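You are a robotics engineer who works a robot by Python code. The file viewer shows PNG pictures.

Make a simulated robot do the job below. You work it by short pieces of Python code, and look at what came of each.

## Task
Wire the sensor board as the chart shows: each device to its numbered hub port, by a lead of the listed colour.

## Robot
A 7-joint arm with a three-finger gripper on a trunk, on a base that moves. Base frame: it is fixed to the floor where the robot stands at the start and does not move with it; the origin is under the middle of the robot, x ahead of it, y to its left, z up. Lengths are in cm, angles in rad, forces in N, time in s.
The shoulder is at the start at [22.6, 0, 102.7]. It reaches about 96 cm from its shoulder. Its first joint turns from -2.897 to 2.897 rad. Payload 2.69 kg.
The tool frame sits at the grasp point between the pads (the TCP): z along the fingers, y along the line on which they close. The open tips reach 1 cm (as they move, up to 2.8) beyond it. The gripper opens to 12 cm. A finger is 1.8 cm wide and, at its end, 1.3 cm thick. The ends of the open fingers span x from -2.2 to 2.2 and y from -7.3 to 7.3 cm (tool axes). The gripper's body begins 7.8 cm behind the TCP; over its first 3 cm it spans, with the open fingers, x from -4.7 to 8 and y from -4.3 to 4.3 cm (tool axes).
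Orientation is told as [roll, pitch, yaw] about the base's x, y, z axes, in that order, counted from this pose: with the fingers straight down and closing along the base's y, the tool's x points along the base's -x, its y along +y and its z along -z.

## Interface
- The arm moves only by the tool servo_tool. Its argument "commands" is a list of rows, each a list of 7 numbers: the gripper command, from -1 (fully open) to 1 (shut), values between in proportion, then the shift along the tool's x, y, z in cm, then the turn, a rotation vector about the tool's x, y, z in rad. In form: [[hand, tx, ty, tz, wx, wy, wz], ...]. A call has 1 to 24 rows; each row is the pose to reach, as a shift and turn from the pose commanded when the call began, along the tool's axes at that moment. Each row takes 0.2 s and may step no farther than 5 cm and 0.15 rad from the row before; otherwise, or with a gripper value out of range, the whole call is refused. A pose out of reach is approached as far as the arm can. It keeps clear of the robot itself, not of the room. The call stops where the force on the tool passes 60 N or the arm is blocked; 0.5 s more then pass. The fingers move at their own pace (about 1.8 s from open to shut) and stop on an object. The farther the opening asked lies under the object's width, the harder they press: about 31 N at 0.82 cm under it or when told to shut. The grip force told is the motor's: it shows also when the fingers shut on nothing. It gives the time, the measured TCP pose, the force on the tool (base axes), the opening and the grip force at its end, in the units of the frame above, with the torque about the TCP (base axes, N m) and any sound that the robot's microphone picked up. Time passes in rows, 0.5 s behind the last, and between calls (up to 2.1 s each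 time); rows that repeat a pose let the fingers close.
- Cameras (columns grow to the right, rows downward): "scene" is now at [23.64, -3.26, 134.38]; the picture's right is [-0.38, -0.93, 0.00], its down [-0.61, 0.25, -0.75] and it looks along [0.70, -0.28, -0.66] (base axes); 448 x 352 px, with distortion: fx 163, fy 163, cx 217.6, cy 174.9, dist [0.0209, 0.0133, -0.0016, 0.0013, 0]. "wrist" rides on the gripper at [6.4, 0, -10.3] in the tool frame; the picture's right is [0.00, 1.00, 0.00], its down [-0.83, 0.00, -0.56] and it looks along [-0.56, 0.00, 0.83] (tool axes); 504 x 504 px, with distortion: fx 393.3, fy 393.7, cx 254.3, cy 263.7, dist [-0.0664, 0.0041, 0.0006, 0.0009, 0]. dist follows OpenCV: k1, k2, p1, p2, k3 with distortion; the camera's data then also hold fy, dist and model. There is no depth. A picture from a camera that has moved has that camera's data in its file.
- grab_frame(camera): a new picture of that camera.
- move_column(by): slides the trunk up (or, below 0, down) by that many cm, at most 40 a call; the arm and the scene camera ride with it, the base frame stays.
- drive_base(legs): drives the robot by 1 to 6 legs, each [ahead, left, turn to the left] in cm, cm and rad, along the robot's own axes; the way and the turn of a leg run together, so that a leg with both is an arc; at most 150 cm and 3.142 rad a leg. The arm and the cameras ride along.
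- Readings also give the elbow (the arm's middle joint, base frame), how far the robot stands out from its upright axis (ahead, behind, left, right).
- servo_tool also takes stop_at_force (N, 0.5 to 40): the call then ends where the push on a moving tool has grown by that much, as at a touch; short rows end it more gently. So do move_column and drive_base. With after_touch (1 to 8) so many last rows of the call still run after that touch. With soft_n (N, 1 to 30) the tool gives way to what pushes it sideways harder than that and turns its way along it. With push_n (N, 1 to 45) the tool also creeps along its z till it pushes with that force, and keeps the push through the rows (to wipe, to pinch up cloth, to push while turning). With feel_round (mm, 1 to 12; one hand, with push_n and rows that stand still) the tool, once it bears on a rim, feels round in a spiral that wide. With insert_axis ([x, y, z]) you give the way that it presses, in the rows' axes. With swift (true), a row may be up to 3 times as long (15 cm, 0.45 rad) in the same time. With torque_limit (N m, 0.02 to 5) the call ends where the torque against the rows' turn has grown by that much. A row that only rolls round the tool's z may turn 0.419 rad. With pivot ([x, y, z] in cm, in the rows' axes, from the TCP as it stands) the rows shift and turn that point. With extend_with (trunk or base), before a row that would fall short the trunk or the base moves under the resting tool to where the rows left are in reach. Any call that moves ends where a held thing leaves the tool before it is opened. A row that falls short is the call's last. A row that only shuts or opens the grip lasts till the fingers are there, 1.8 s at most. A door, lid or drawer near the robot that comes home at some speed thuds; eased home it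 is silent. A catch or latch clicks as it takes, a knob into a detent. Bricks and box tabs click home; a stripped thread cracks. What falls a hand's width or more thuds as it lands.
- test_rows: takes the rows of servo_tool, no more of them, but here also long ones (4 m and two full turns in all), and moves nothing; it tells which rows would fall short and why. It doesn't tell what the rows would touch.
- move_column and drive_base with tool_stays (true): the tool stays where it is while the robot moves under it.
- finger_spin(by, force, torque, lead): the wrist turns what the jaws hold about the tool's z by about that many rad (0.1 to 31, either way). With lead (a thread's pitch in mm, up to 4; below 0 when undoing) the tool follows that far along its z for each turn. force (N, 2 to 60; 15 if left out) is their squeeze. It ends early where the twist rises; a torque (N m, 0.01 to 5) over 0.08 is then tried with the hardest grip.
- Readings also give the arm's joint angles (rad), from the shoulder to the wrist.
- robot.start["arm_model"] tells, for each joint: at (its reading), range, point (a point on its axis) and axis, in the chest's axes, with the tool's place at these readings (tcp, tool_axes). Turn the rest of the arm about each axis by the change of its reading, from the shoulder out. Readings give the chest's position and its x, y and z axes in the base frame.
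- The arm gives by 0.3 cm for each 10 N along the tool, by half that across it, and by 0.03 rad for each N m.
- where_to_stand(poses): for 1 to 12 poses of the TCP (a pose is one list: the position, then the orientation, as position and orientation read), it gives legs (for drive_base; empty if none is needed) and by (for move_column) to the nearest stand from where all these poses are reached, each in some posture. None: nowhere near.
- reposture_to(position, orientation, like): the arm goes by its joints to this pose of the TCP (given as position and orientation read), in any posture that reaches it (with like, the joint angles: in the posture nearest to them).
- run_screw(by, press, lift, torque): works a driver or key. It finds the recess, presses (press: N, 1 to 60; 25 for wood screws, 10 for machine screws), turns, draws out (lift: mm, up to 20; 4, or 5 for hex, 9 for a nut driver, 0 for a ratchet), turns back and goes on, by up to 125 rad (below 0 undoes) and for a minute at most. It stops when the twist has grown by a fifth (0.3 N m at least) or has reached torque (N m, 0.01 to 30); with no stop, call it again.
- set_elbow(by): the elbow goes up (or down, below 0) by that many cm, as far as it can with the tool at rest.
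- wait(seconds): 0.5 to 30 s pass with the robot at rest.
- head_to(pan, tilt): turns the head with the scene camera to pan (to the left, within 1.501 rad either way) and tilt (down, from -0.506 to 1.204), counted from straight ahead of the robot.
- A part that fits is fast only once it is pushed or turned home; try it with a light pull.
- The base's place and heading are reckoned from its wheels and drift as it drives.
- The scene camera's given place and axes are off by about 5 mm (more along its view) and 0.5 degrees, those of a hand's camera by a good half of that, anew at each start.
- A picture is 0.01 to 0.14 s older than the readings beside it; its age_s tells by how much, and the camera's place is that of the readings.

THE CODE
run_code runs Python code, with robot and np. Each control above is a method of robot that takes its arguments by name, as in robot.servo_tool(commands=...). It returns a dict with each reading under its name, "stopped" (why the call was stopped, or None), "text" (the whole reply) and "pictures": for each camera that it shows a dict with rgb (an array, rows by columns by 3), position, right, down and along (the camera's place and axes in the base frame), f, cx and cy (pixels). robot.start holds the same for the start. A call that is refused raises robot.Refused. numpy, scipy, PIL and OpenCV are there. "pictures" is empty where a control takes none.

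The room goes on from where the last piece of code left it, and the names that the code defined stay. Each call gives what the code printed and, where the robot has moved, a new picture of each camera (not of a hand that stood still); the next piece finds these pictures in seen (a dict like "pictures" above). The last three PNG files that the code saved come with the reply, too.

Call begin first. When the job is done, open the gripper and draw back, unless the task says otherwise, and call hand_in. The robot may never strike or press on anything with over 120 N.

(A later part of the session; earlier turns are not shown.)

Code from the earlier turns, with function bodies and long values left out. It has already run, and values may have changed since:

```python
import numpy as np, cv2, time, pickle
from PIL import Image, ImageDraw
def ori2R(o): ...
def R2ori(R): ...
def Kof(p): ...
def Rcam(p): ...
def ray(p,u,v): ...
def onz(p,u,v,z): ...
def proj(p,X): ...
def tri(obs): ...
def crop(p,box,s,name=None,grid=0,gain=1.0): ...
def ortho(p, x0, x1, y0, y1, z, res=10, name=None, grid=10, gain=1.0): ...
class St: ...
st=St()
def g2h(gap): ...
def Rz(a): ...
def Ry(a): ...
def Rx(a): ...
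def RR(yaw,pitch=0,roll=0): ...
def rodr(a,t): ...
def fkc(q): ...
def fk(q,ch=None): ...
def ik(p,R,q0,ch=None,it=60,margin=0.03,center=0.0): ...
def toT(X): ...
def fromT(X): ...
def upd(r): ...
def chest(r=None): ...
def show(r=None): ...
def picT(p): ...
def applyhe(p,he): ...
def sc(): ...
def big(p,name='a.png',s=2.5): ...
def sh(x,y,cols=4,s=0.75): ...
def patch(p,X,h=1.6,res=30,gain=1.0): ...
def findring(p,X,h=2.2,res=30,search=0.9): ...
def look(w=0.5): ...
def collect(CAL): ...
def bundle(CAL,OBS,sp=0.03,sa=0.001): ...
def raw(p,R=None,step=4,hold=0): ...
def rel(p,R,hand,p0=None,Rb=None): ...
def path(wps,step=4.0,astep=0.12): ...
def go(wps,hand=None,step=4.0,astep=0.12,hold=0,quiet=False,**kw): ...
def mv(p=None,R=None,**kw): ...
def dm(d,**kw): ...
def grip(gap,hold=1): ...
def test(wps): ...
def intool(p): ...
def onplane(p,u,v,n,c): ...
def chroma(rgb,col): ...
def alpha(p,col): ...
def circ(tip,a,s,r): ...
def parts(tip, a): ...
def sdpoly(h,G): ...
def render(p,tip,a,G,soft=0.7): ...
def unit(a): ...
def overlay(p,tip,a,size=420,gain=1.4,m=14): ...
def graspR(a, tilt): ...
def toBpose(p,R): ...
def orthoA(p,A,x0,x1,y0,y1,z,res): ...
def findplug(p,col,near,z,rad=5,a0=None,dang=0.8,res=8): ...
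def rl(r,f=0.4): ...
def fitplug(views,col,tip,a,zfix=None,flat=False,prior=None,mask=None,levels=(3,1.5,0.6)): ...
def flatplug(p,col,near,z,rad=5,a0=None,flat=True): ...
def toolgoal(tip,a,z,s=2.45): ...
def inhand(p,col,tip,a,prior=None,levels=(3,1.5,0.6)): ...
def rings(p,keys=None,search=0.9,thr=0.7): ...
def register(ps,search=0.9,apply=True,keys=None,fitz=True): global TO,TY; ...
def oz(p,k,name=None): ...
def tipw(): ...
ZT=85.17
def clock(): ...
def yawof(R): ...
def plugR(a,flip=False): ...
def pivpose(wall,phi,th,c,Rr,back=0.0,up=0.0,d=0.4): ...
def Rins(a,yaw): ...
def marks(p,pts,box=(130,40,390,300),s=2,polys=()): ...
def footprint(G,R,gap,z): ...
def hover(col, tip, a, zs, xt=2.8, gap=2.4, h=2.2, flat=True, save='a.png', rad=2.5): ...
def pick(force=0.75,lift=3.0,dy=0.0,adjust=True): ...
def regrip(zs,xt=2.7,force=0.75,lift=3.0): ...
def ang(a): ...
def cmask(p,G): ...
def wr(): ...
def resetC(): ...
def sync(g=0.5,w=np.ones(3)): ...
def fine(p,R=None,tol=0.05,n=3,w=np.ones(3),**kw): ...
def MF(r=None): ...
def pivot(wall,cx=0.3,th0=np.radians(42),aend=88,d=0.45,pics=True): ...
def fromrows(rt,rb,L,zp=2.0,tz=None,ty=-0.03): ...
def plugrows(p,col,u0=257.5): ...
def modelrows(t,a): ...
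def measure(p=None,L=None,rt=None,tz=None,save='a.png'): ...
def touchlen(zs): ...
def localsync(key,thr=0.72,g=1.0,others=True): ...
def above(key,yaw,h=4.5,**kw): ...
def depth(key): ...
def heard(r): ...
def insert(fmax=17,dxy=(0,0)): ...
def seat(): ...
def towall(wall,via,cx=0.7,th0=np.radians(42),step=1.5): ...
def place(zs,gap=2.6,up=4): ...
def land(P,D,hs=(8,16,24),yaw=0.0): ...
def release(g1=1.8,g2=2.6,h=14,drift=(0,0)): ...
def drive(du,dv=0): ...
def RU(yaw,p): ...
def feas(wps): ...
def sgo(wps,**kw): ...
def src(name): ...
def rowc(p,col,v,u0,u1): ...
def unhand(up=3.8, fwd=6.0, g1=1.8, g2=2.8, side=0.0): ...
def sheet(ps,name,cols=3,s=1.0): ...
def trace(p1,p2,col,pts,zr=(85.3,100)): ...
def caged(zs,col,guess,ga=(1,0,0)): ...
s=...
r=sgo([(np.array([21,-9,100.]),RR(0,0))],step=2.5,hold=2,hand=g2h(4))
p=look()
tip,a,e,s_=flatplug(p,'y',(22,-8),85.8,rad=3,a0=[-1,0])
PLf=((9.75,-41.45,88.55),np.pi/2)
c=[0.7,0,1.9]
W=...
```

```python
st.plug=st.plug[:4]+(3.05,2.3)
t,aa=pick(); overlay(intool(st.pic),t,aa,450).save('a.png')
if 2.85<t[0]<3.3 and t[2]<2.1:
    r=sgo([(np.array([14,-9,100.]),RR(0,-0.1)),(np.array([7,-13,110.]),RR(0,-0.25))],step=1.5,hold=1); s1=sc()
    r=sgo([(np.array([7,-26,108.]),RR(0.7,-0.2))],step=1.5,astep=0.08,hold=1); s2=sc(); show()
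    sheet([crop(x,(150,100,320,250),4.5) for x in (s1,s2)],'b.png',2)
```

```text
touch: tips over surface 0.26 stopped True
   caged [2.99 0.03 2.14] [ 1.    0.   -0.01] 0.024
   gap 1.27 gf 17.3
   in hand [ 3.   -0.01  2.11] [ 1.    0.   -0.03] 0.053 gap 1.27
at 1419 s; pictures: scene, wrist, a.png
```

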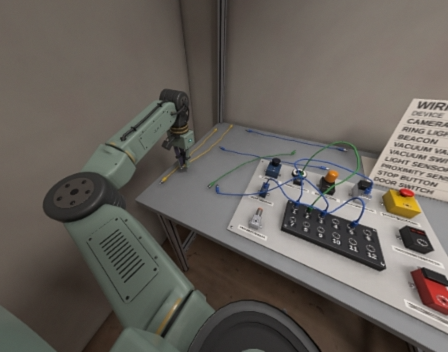

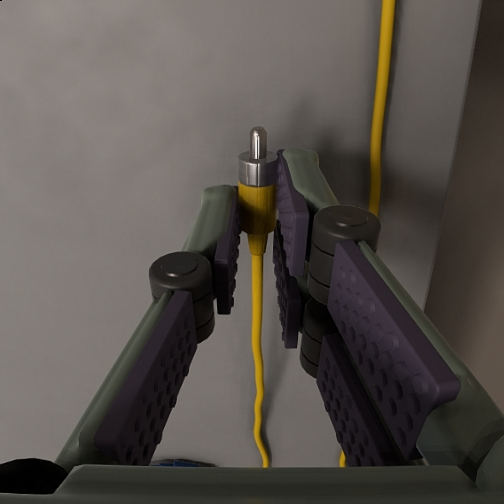

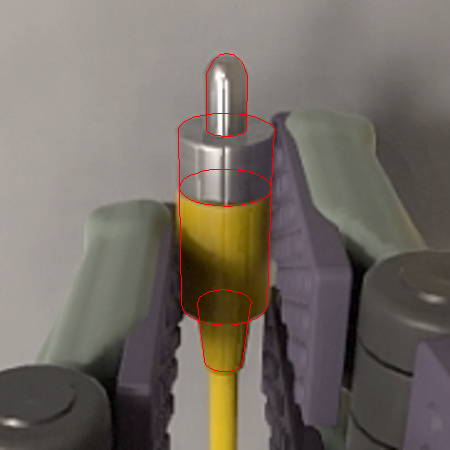

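```python
st.H=(np.array([3.03,0,2.03]),unit([1,0,-0.03]))
r=sgo([(np.array([14,-9,100.]),RR(0,-0.1)),(np.array([7,-13,110.]),RR(0,-0.25))],step=1.5,hold=1); s1=sc()
r=sgo([(np.array([7,-26,108.]),RR(0.7,-0.2))],step=1.5,astep=0.08,hold=1); s2=sc()
towall(PLf,[(np.array([9.7,-37,99.]),RR(np.pi/2,-0.5))]); show()
p=look(); s=sc(); big(p,'a.png',1.6)
sheet([crop(x,(150,100,320,250),3.2) for x in (s1,s2,s)],'b.png',3)
```

```text
t 1430.5 p [  9.97 -40.07  94.09] ori [ 0.001 -0.732  1.569] F [-0.3 -0.4  0.2] T [ 0.01 -0.05  0.01] gap 1.27 gf 17.3
   q [-1.058, 2.129, 1.435, 2.375, -1.845, -1.965, -2.829] elb [ -3.4 -23.3 120.8] trunk 2.3 STOP None
   + ok True
at 1431 s; pictures: scene, wrist, a.png, b.png
```

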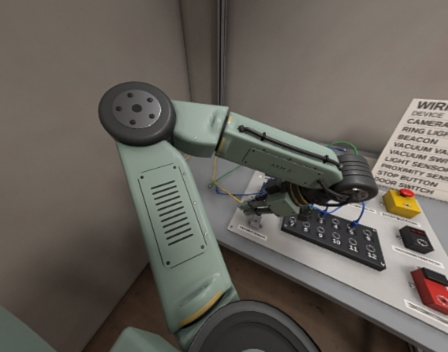

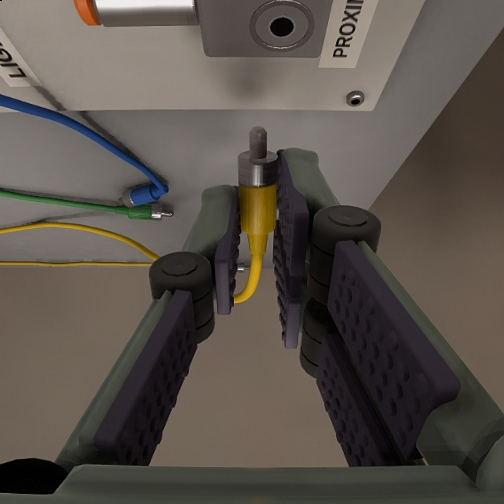

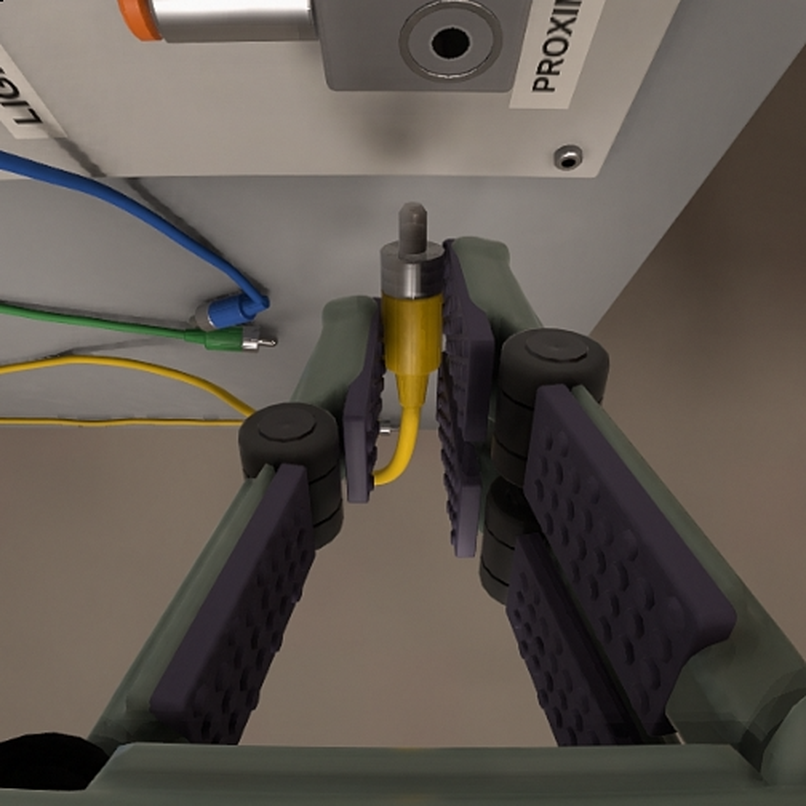

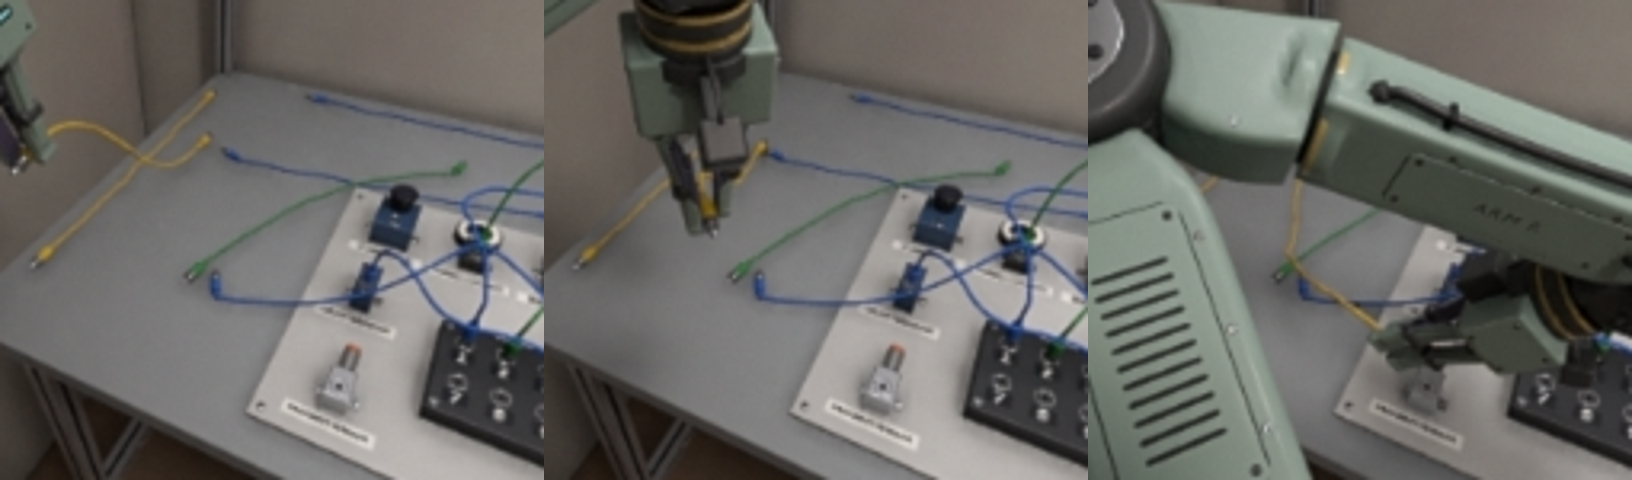

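```python
e1,e2=onz(p,207,56.5,88.55),onz(p,319,57.5,88.55); print(e1.round(2),e2.round(2),onz(p,281.5,26.5,88.7).round(2))
Wl=((9.85,(e1[1]+e2[1])/2,88.55),np.pi/2)
seq=pivot(Wl,aend=83); st.L-=0.12
show()
sheet(seq,'b.png',3,0.8)
t,a=measure()
```

```text
[ 11.56 -41.64  88.55] [  8.11 -41.62  88.55] [  9.36 -42.93  88.7 ]
   piv 0.2 F [-2.2 11.5  2.3] gap 1.33
   piv 0.45 F [0.  5.3 1.3] gap 1.28
   piv 0.72 F [0.4 6.5 0.9] gap 1.28
   piv 1.0 F [0.  5.7 0.7] gap 1.28
t 1443.3 p [  9.65 -40.17  94.38] ori [-0.001 -0.119  1.569] F [-0.2  0.1 -0.2] T [-0.04  0.02 -0.01] gap 1.28 gf 17.8
   q [-1.417, 1.878, 1.166, 2.314, -2.0, -1.742, -2.532] elb [-13.  -15.3 113.4] trunk 2.3 STOP None
   + ok True
   measure rows 193.1 166.1 uc 257.8 tip [ 0.9  -0.    4.26] ang 91.4 pivot x 0.95 gap 1.28
at 1445 s; pictures: scene, wrist, b.png, a.png
```

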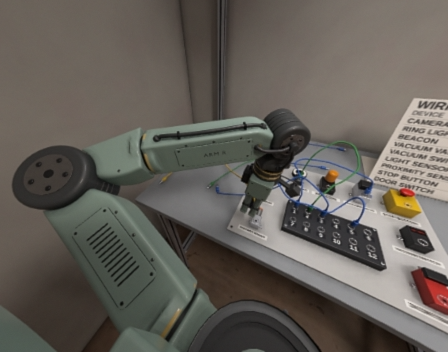

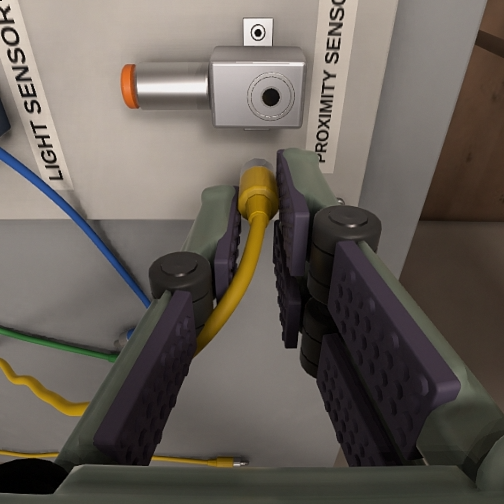

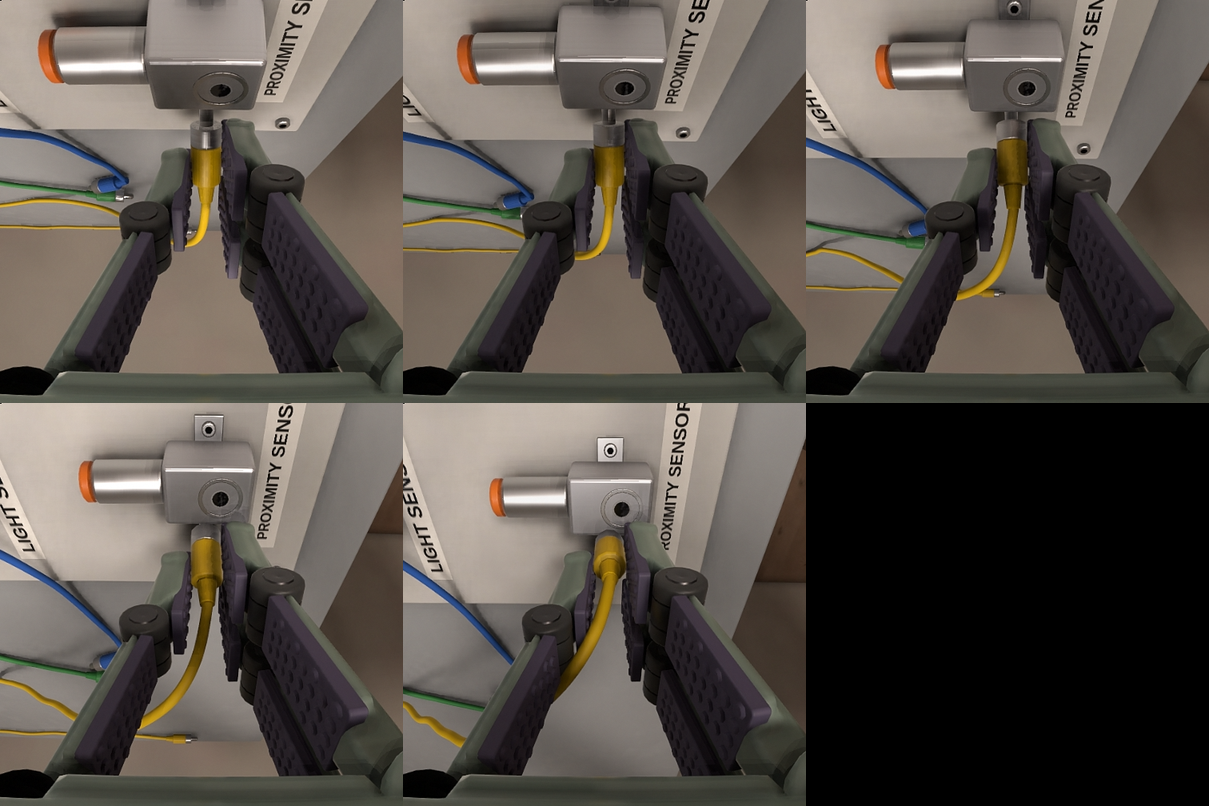

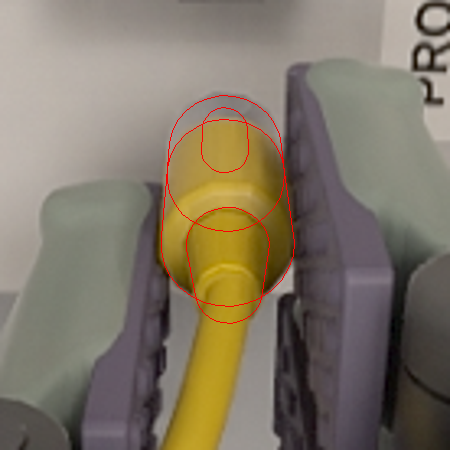

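```python
Y=np.radians(80)
r=sgo([(np.array([10.5,-42,97.5]),RR(Y,0)),(np.array([13.5,-51.5,97.5]),RR(Y,0))],step=1.2,hold=1)
r=above('p7',Y,h=3.6,step=0.5,stop_at_force=6); print(r['ok']); show()
t,a=measure(save='b.png'); big(st.pic,'a.png',1.6); s=sc(); crop(s,(150,100,350,270),5,'c.png')
```

```text
rings {'p7': np.float64(0.75), 'p8': np.float64(0.98)} off [ 0.23 -0.16  0.  ] corr [-0.26 -0.01  0.05]
   rings {'p8': np.float64(0.98)} off [ 0.27 -0.07  0.  ] corr [ 0.01  0.02 -0.03]
True
t 1450.7 p [ 15.28 -51.85  96.16] ori [-0.001  0.027  1.39 ] F [-0.3  0.4  0.3] T [-0.05  0.04  0.01] gap 1.28 gf 18.3
   q [-1.082, 1.916, 1.216, 2.138, -2.065, -1.639, -2.527] elb [ -2.9 -19.8 114.8] trunk 2.3 STOP None
   + ok True
   measure rows 193.1 166.1 uc 257.8 tip [ 0.9  -0.    4.26] ang 91.3 pivot x 0.95 gap 1.28
at 1452 s; pictures: scene, wrist, b.png, a.png, c.png
```

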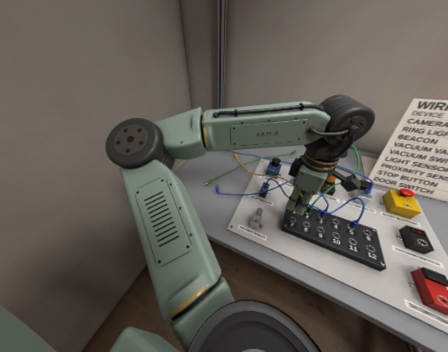

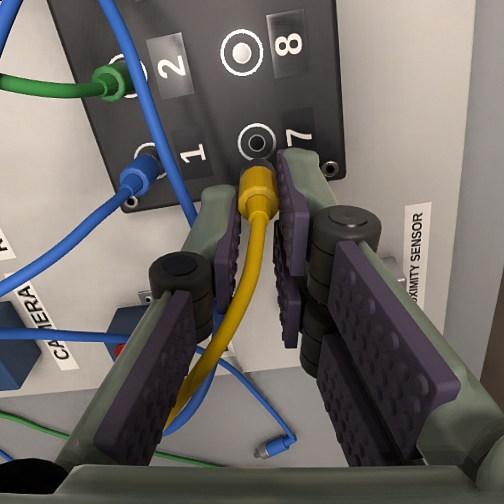

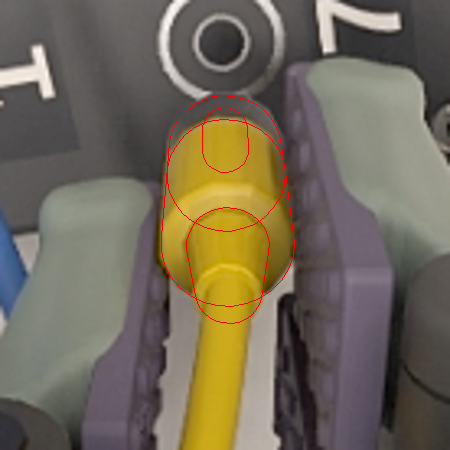

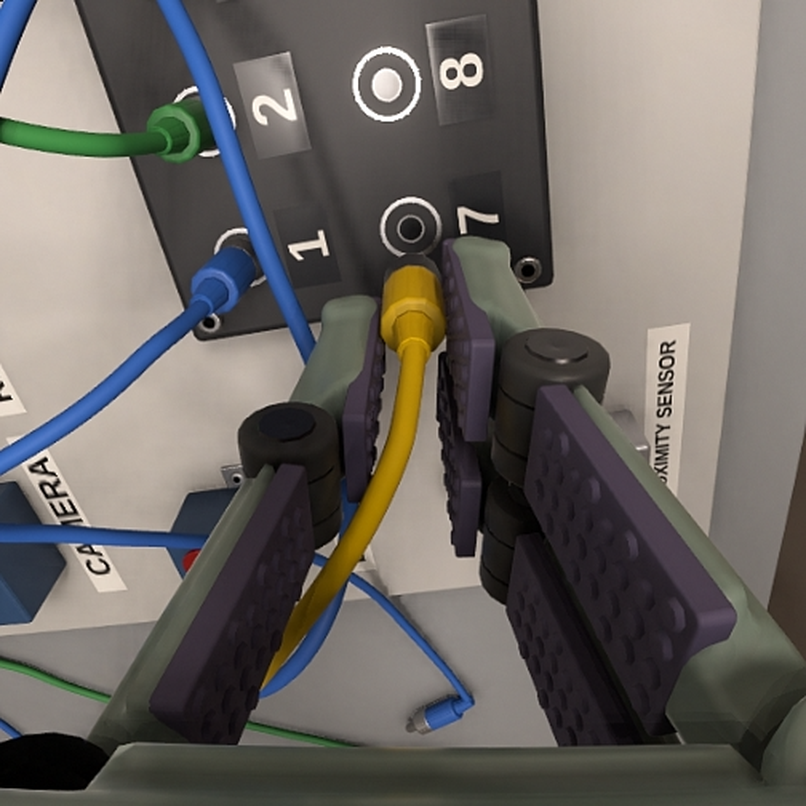

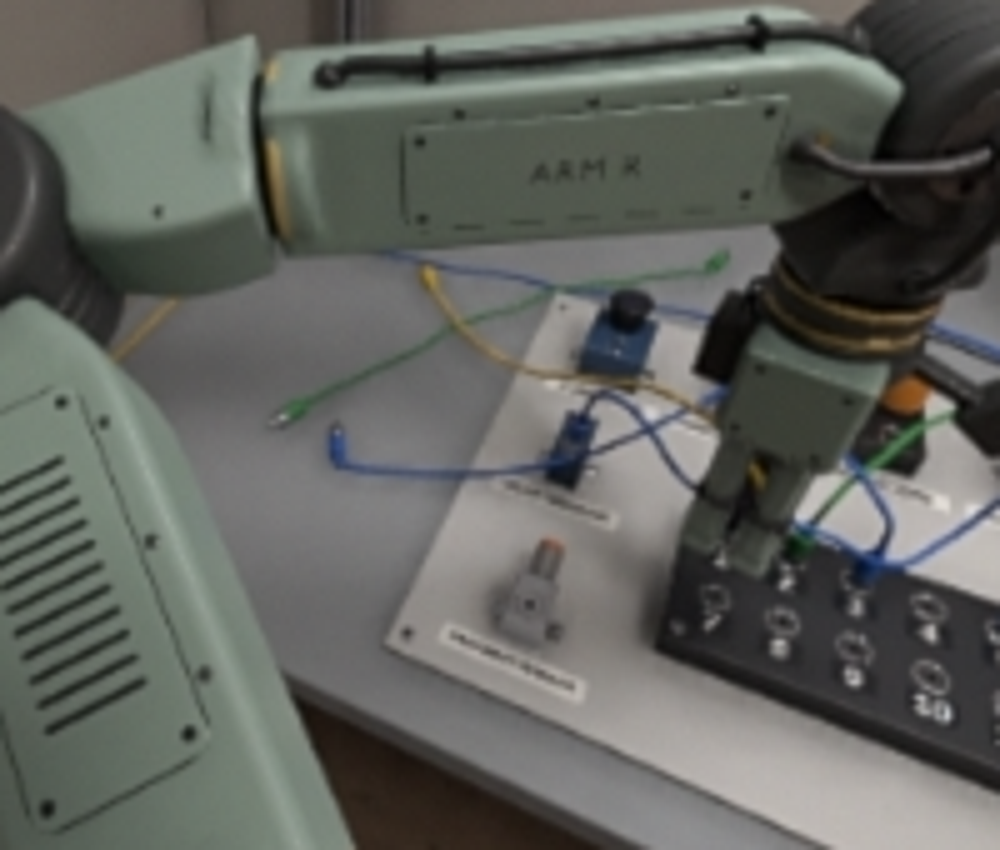

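```python
ok=insert(); show()
if ok: print(seat())
sheet([crop(st.pre,(190,100,330,280),3.5),crop(st.post,(190,100,330,280),3.5)],'a.png',2)
```

```text
rings {'p8': np.float64(0.95)} off [ 0.15 -0.14  0.  ] corr [ 0.07 -0.03 -0.07]
   SOUND heard snap
   depth,Fz,Fxy [(-0.26, -0.3, 0.5), (0.09, 1.6, 1.5), (0.13, 2.0, 2.8), (0.27, 4.3, 2.7), (0.36, 5.6, 3.2), (0.47, 8.2, 1.8), (0.53, 10.5, 3.8), (0.76, 7.6, 1.1)] snap True
t 1462.0 p [ 15.25 -51.87  91.81] ori [-0.003  0.03   1.399] F [ 0.4 -0.1  8. ] T [-0.07  0.    0.02] gap 1.28 gf 17.9
   q [-1.082, 1.864, 1.304, 2.197, -1.976, -1.58, -2.555] elb [ -2.4 -19.7 112.5] trunk 2.3 STOP None
   + mean force [1.05, -0.3, 7.6]
   + heard snap
   + ok True
   pressed [ 2.5  1.6 12.3] depth 0.85
   pulled [ 2.7  2.2 -4.3] depth 0.88
True
at 1469 s; pictures: scene, wrist, a.png
```

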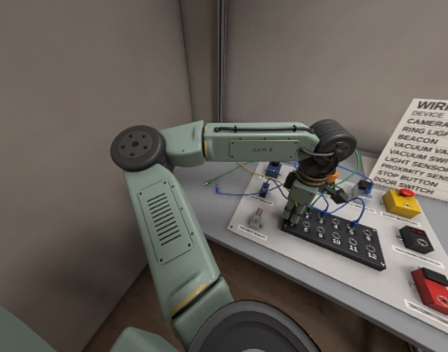

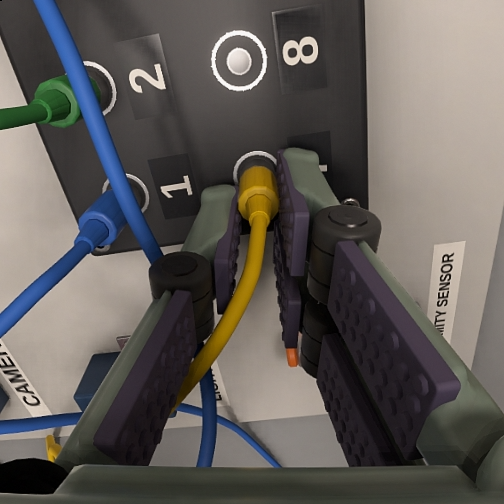

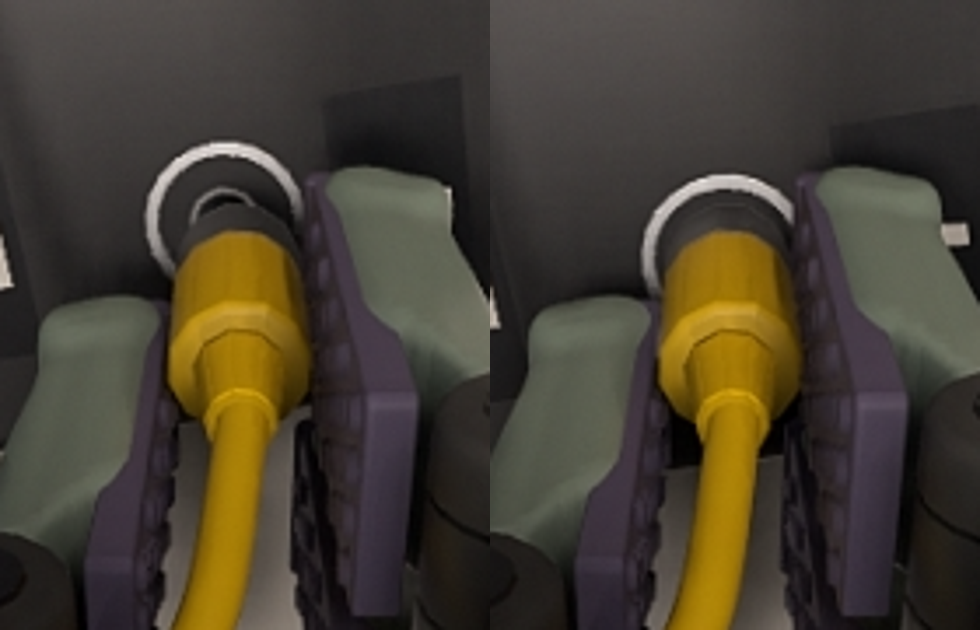

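```python
ok=unhand(up=3.5,fwd=6.0,g2=2.4,side=0.5); pa=look()
if ok:
    r=go([(st.Cp+[-2,0,12],RR(Y,0))],step=0.4,stop_at_force=5,hold=1); print(r['ok'])
    if r['ok']:
        r=sgo([(np.array([14,-40,109.]),RR(0,-0.15)),(np.array([28,-28,104.]),RR(-1.2,0))],step=2,hold=1,hand=g2h(4)); show()
p=look(); s=sc(); sheet([pa,p],'a.png',2,1.3); crop(s,(150,100,350,270),5,'b.png')
```

```text
out True [-0.1 -0.  -0. ]
True
t 1492.0 p [ 28.08 -27.88 103.94] ori [-0.005 -0.005 -1.204] F [ 0.5  0.7 -0.3] T [ 0.02 -0.04  0.01] gap 3.99 gf 0.0
   q [-1.133, 1.883, 1.237, 1.412, -1.857, -1.936, 0.824] elb [ -3.8 -18.7 113.7] trunk 2.3 STOP None
   + ok True
at 1493 s; pictures: scene, wrist, a.png, b.png
```

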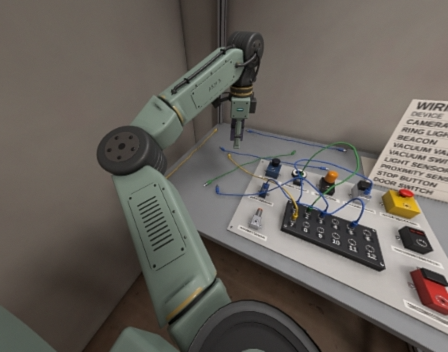

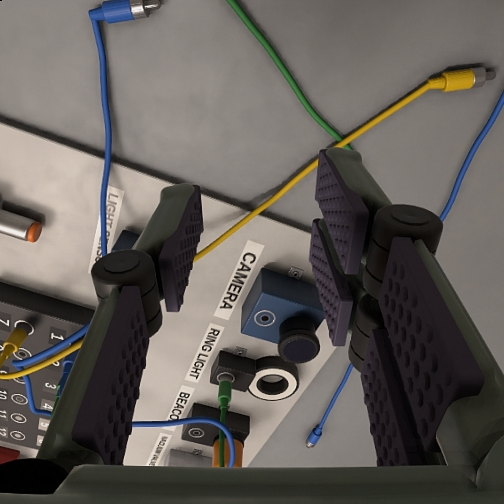

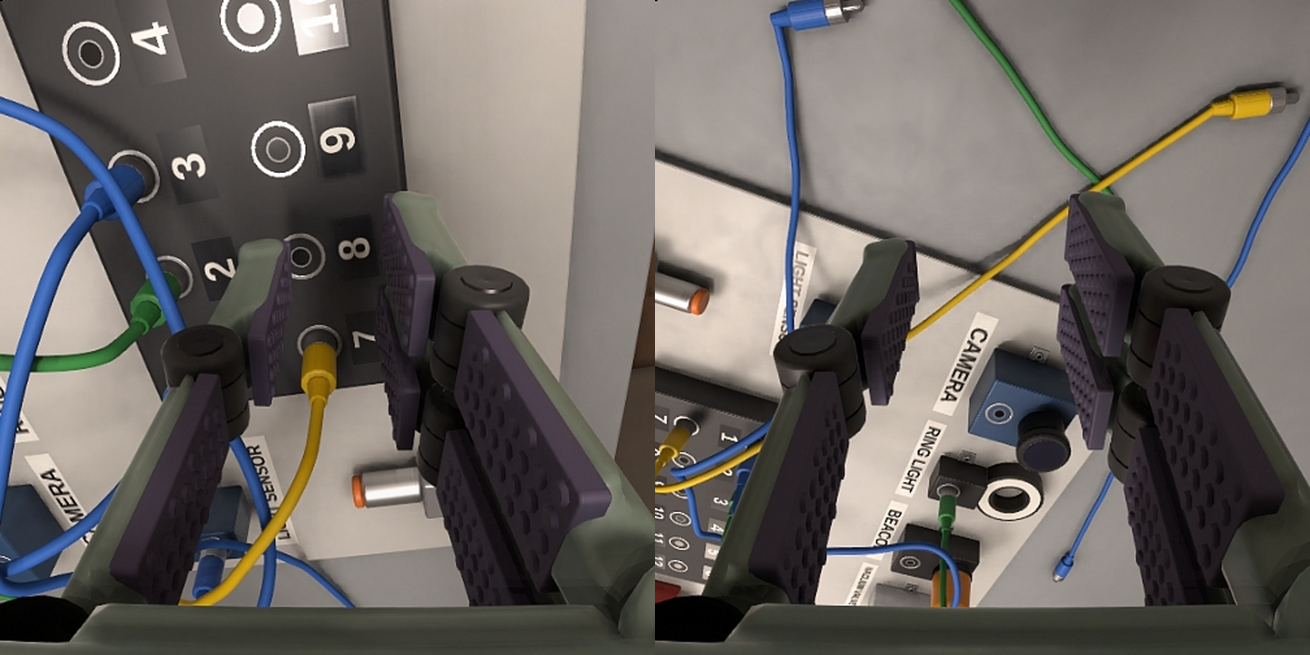

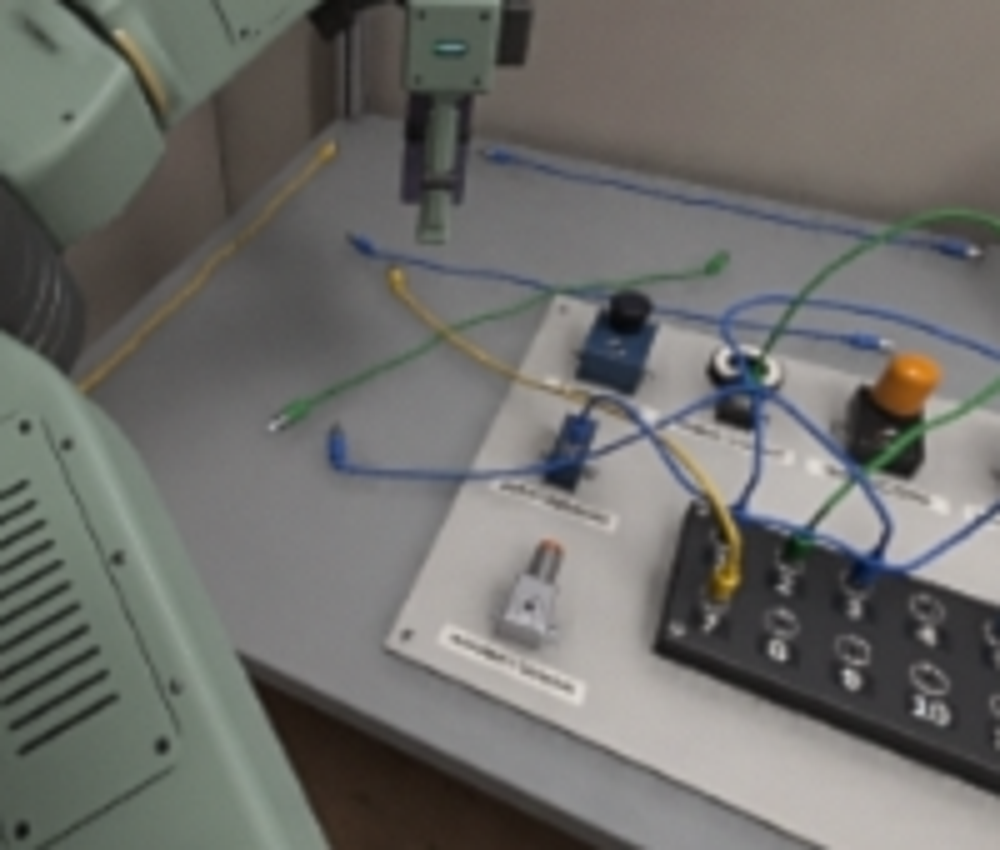

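```python
c0=onz(p,458,80,85.8); print(c0.round(2))
tip,a,e,s_=flatplug(p,'y',c0[:2],85.8,rad=3,a0=[0.85,0.5]); print(tip.round(2),a.round(3),e,s_)
r=sgo([(np.array([c0[0]-1,c0[1]-1,97.]),RR(-2.4,0))],step=2)
h=hover('y',tip,a,ZT,xt=3.05,gap=2.3); show()
```

```text
[ 40.08 -20.98  85.8 ]
[ 42.15 -19.54  85.8 ] [ 0.824  0.566 -0.   ] 0.05943284908887799 0.8050388721151089
   plug [ 42.08 -19.58  85.8 ] [0.844 0.537 0.002] e 0.079 s 0.8
t 1496.9 p [ 39.72 -21.07  89.83] ori [ 0.004 -0.003 -2.539] F [-0.1 -0.1 -0.9] T [-0.01 -0.    0.01] gap 3.02 gf 0.0
   q [-0.878, 1.703, 1.447, 0.927, -1.607, -1.751, 2.485] elb [  4.2 -22.4 106.8] trunk 2.3 STOP None
   + mean force [0.16, 0.01, -0.28]
at 1497 s; pictures: scene, wrist, a.png
```

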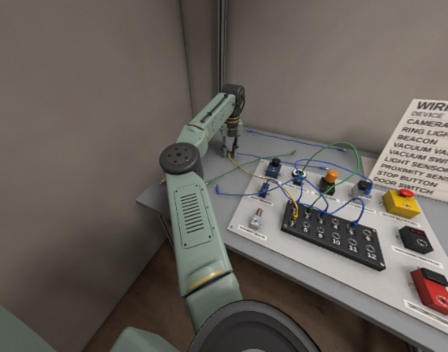

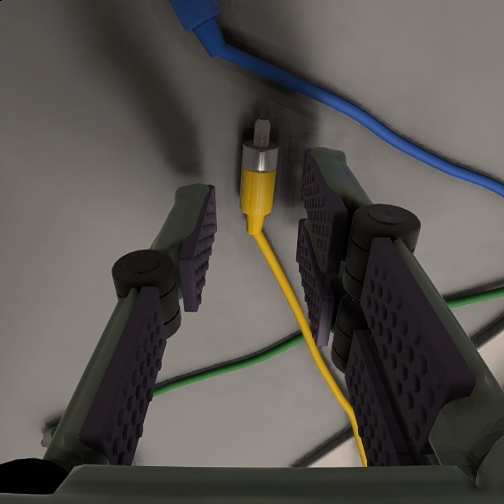

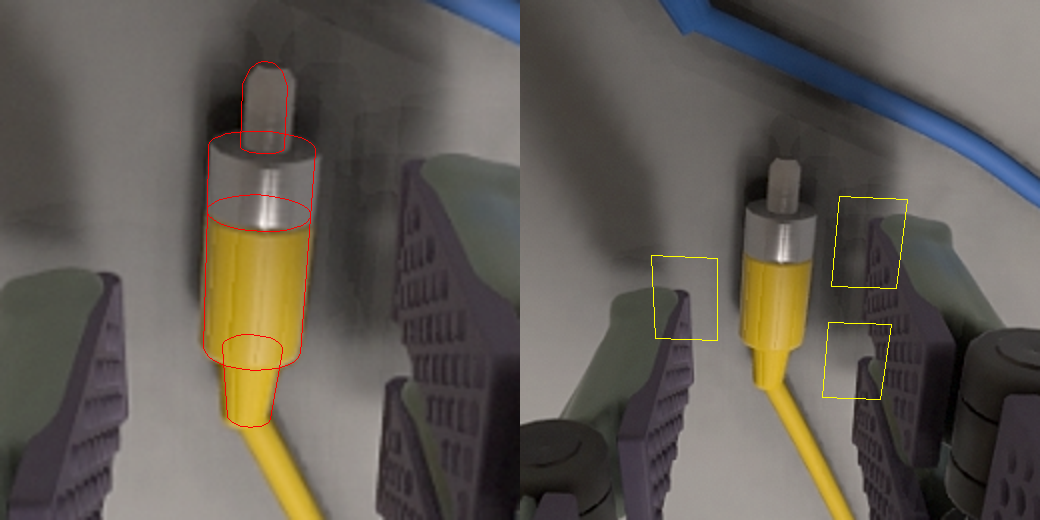

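```python
t,aa=pick(); overlay(intool(st.pic),t,aa,450).save('a.png')
r=sgo([(np.array([32,-28,102.]),RR(np.radians(-135),0)),(np.array([22,-32,108.]),RR(np.radians(-115),0))],step=0.5,astep=0.05,stop_at_force=5,hold=1); show()
s=sc(); crop(s,(180,100,380,270),5,'b.png')
```

```text
touch: tips over surface 0.25 stopped True
   caged [3.04 0.07 2.14] [ 1.    0.02 -0.  ] 0.089
   gap 1.28 gf 17.2
   in hand [ 3.02 -0.32  2.13] [ 0.99 -0.11 -0.01] 0.081 gap 1.28
t 1518.5 p [ 21.85 -32.16 107.86] ori [-0.006  0.002 -2.01 ] F [-0.4  0.7 -0.3] T [ 0.02 -0.03  0.  ] gap 1.28 gf 16.3
   q [-1.262, 2.009, 1.173, 1.611, -2.051, -1.916, 1.496] elb [ -8.8 -18.5 117.8] trunk 2.2 STOP None
   + ok True
at 1519 s; pictures: scene, wrist, a.png, b.png
```

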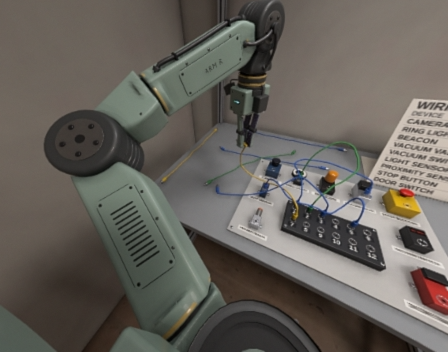

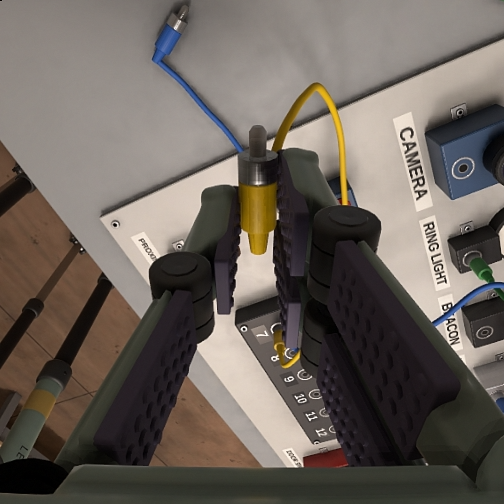

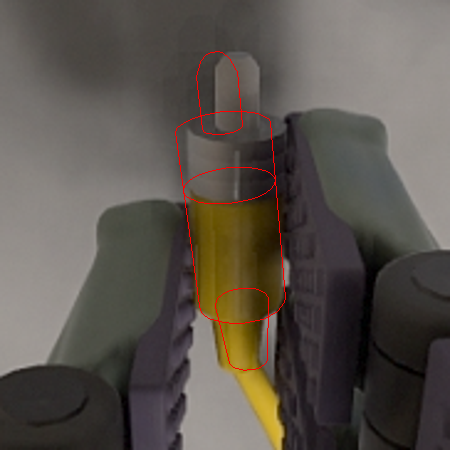

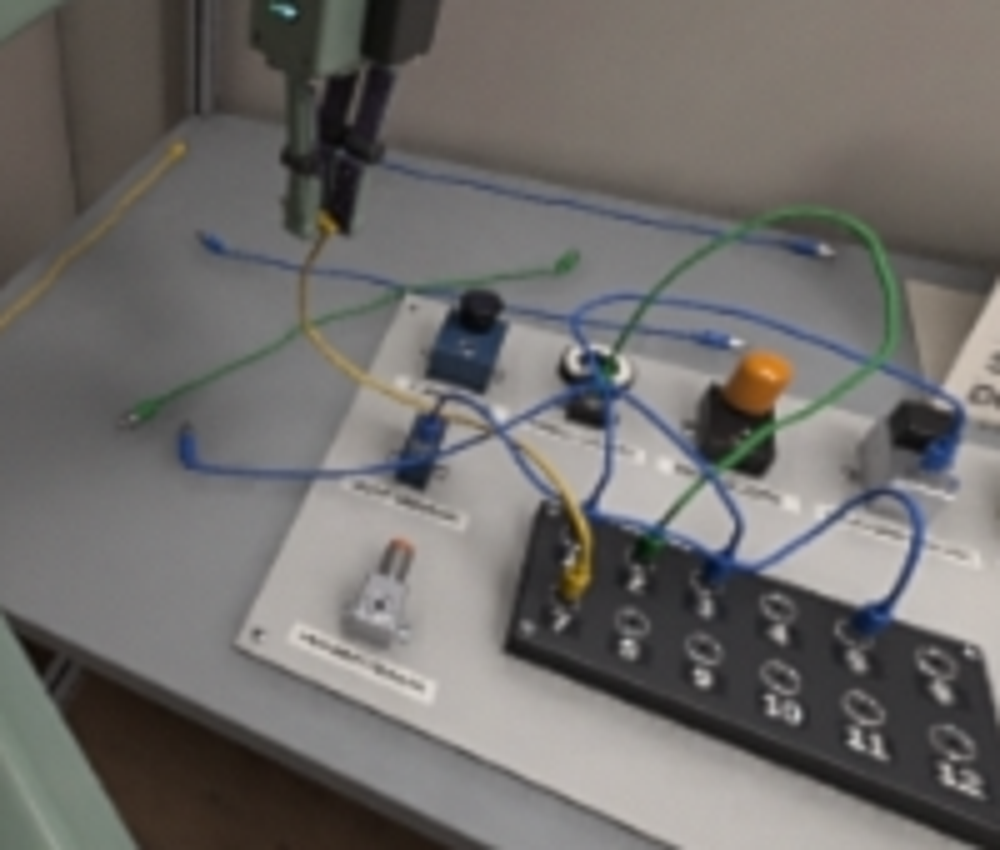

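```python
st.H=(np.array([3.04,0,2.03]),unit([1,0,-0.02]))
def column(by,**kw):
    r=upd(robot.move_column(by=by,**kw)); resetC(); print('   column',r['stopped'],st.p.round(1)); return r
column(14,stop_at_force=6); s1=sc()
r=sgo([(np.array([16,-31,121.]),RR(np.radians(-105),0)),(np.array([8,-32,118.]),RR(np.radians(-95),0))],step=0.5,astep=0.05,stop_at_force=5,hold=1); show()
s=sc(); sheet([crop(x,(170,100,370,290),4) for x in (s1,s)],'b.png',2)
```

```text
column None [ 22.1 -32.2 110.2]
would fall short: row 1, 2 (row 1: the arm would meet the robot's body; short by 7.1 cm and 0.087 rad; another posture of the arm reaches the last pose; with extend_with the robot looks for a place from which the rows are in reach)
Traceback (most recent call last):
  File "code157", line 5, in <module>
    r=sgo([(np.array([16,-31,121.]),RR(np.radians(-105),0)),(np.array([8,-32,118.]),RR(np.radians(-95),0))],step=0.5,astep=0.05,stop_at_force=5,hold=1); show()
  File "code96", line 4, in sgo
    if not feas(wps): test(wps); raise RuntimeError('not feasible')
                                 ^^^^^^^^^^^^^^^^^^^^^^^^^^^^^^^^^^
RuntimeError: not feasible
at 1520 s; pictures: scene, wrist
```

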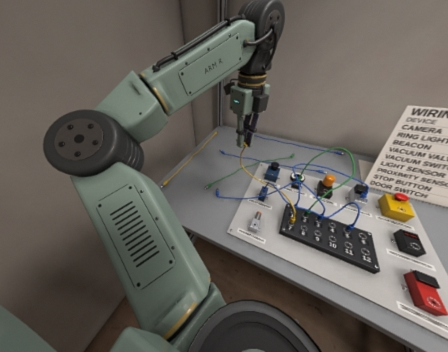

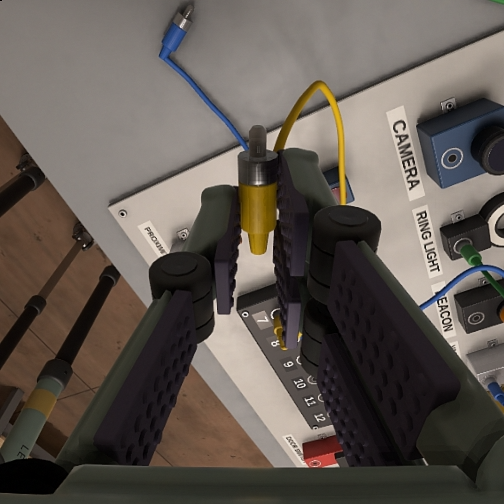

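```python
def RW(yaw,p): return Ry(-p)@RR(np.radians(yaw))
show()
W=[(np.array([23,-34,122.]),RW(-110,0.55)),(np.array([14,-31,120.]),RW(-100,0.55)),(np.array([8,-33,110.]),RW(-92,0.15))]
test(W)
r=sgo(W[:2],step=0.5,astep=0.05,stop_at_force=5,hold=1); s1=sc()
if r['ok']: r=sgo(W[2:],step=0.5,astep=0.05,stop_at_force=5,hold=1)
show()
s=sc(); sheet([crop(x,(170,100,370,290),4) for x in (s1,s)],'b.png',2)
```

```text
t 1520.5 p [ 22.12 -32.17 110.24] ori [-0.004  0.003 -2.013] F [-0.4 -1.   0.2] T [-0.03 -0.03  0.01] gap 1.28 gf 17.2
   q [-1.264, 2.011, 1.173, 1.611, -2.053, -1.916, 1.496] elb [ -8.7 -18.6 120. ] trunk 0.0 STOP None
   + out of reach, approached as far as the arm can row 1
every row is in reach
t 1536.4 p [  7.76 -33.01 110.05] ori [ 0.146  0.005 -1.605] F [-1.1 -0.6 -0.4] T [ 0.01  0.03 -0.04] gap 1.28 gf 16.7
   q [-1.693, 1.909, 0.848, 2.1, -2.182, -1.834, 0.965] elb [-23.1 -14.9 117.8] trunk 0.0 STOP None
   + ok True
at 1536 s; pictures: scene, wrist, b.png
```

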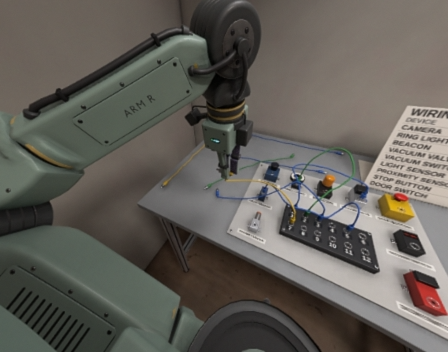

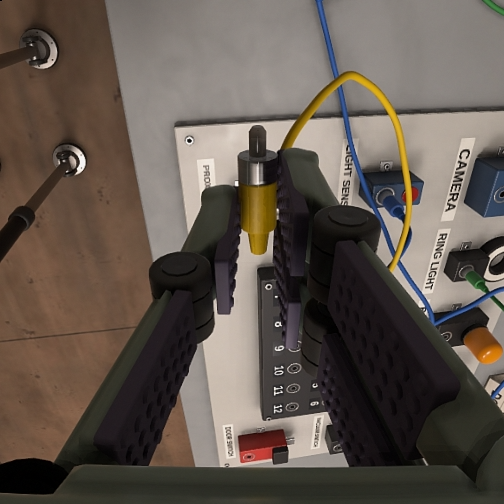

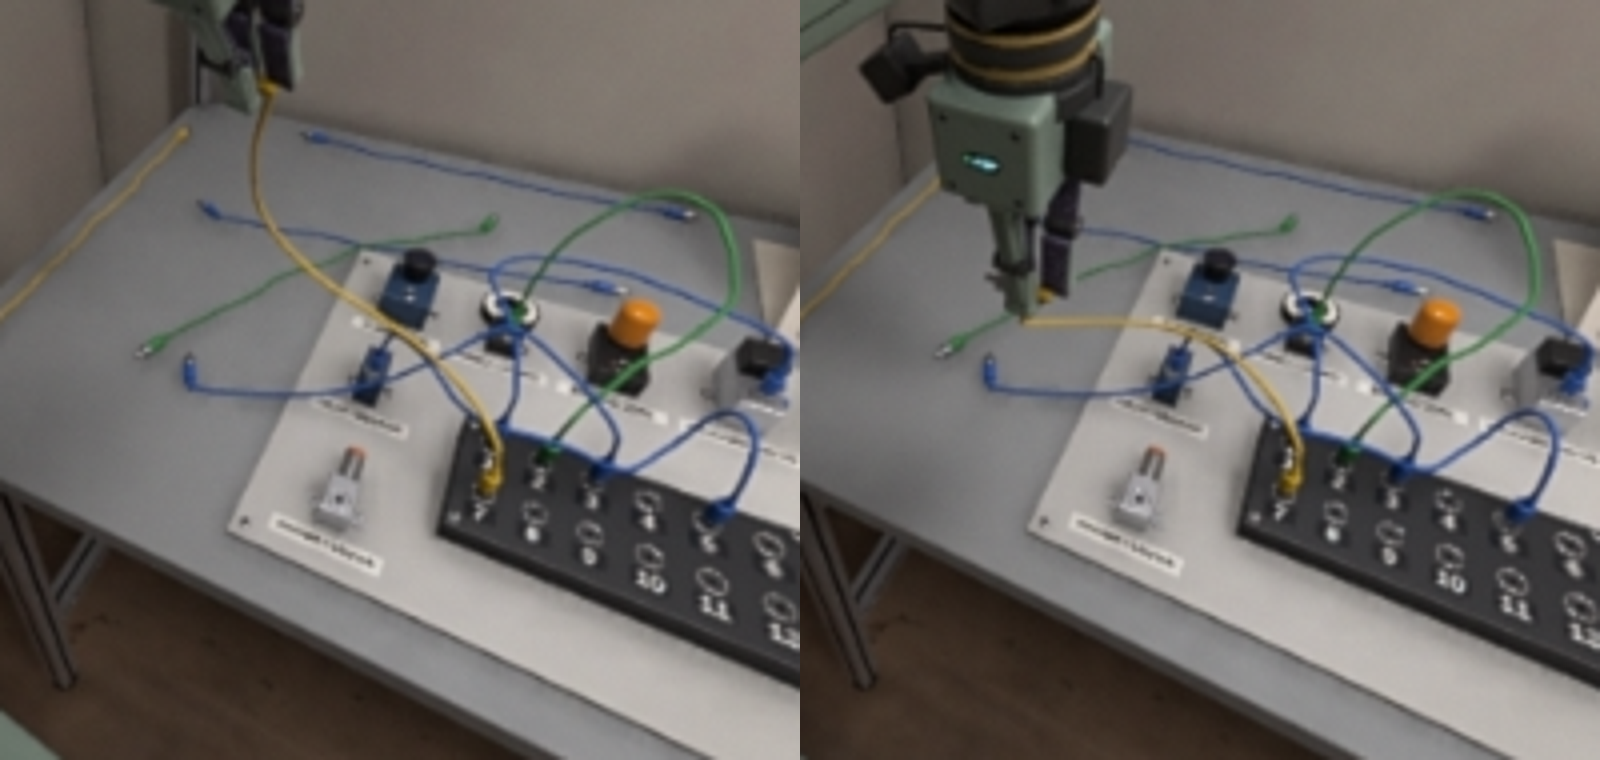

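```python
W=[(np.array([5,-22,103.]),RW(-78,0.05)),(np.array([6,-15.5,94.]),RW(-78,0))]
r=sgo(W,step=0.5,astep=0.05,stop_at_force=4.5,hold=2); show(); pa=look(); s1=sc()
W=[(np.array([5,-28,93.]),RR(np.radians(-75),-0.3)),(np.array([7,-38,95.]),RR(np.radians(-80),-0.55))]
r=sgo(W,step=0.5,astep=0.05,stop_at_force=5,hold=2); show(); pb=look()
s=sc(); sheet([crop(x,(160,110,360,290),4) for x in (s1,s)],'b.png',2); sheet([pa,pb],'a.png',2,1.2)
```

```text
t 1548.0 p [  5.71 -15.44  93.87] ori [ 0.002  0.002 -1.363] F [-0.6 -0.7 -0.3] T [ 0.01  0.02 -0.02] gap 1.28 gf 16.7
   q [-1.911, 1.768, 1.328, 2.014, -1.854, -1.7, 1.225] elb [-30.2 -14.  111.6] trunk 0.0 STOP None
   + mean force [-0.1, 0.23, 0.25]
   + ok True
t 1559.5 p [  6.8  -37.82  95.02] ori [-0.    -0.545 -1.399] F [ 0.9 -0.4 -0.4] T [0.01 0.01 0.  ] gap 1.28 gf 16.6
   q [-1.831, 1.58, 1.229, 2.3, -2.234, -1.468, 0.874] elb [-27.6 -12.5 105.7] trunk 0.0 STOP None
   + mean force [-0.16, 0.11, -0.24]
   + ok True
at 1560 s; pictures: scene, wrist, b.png, a.png
```

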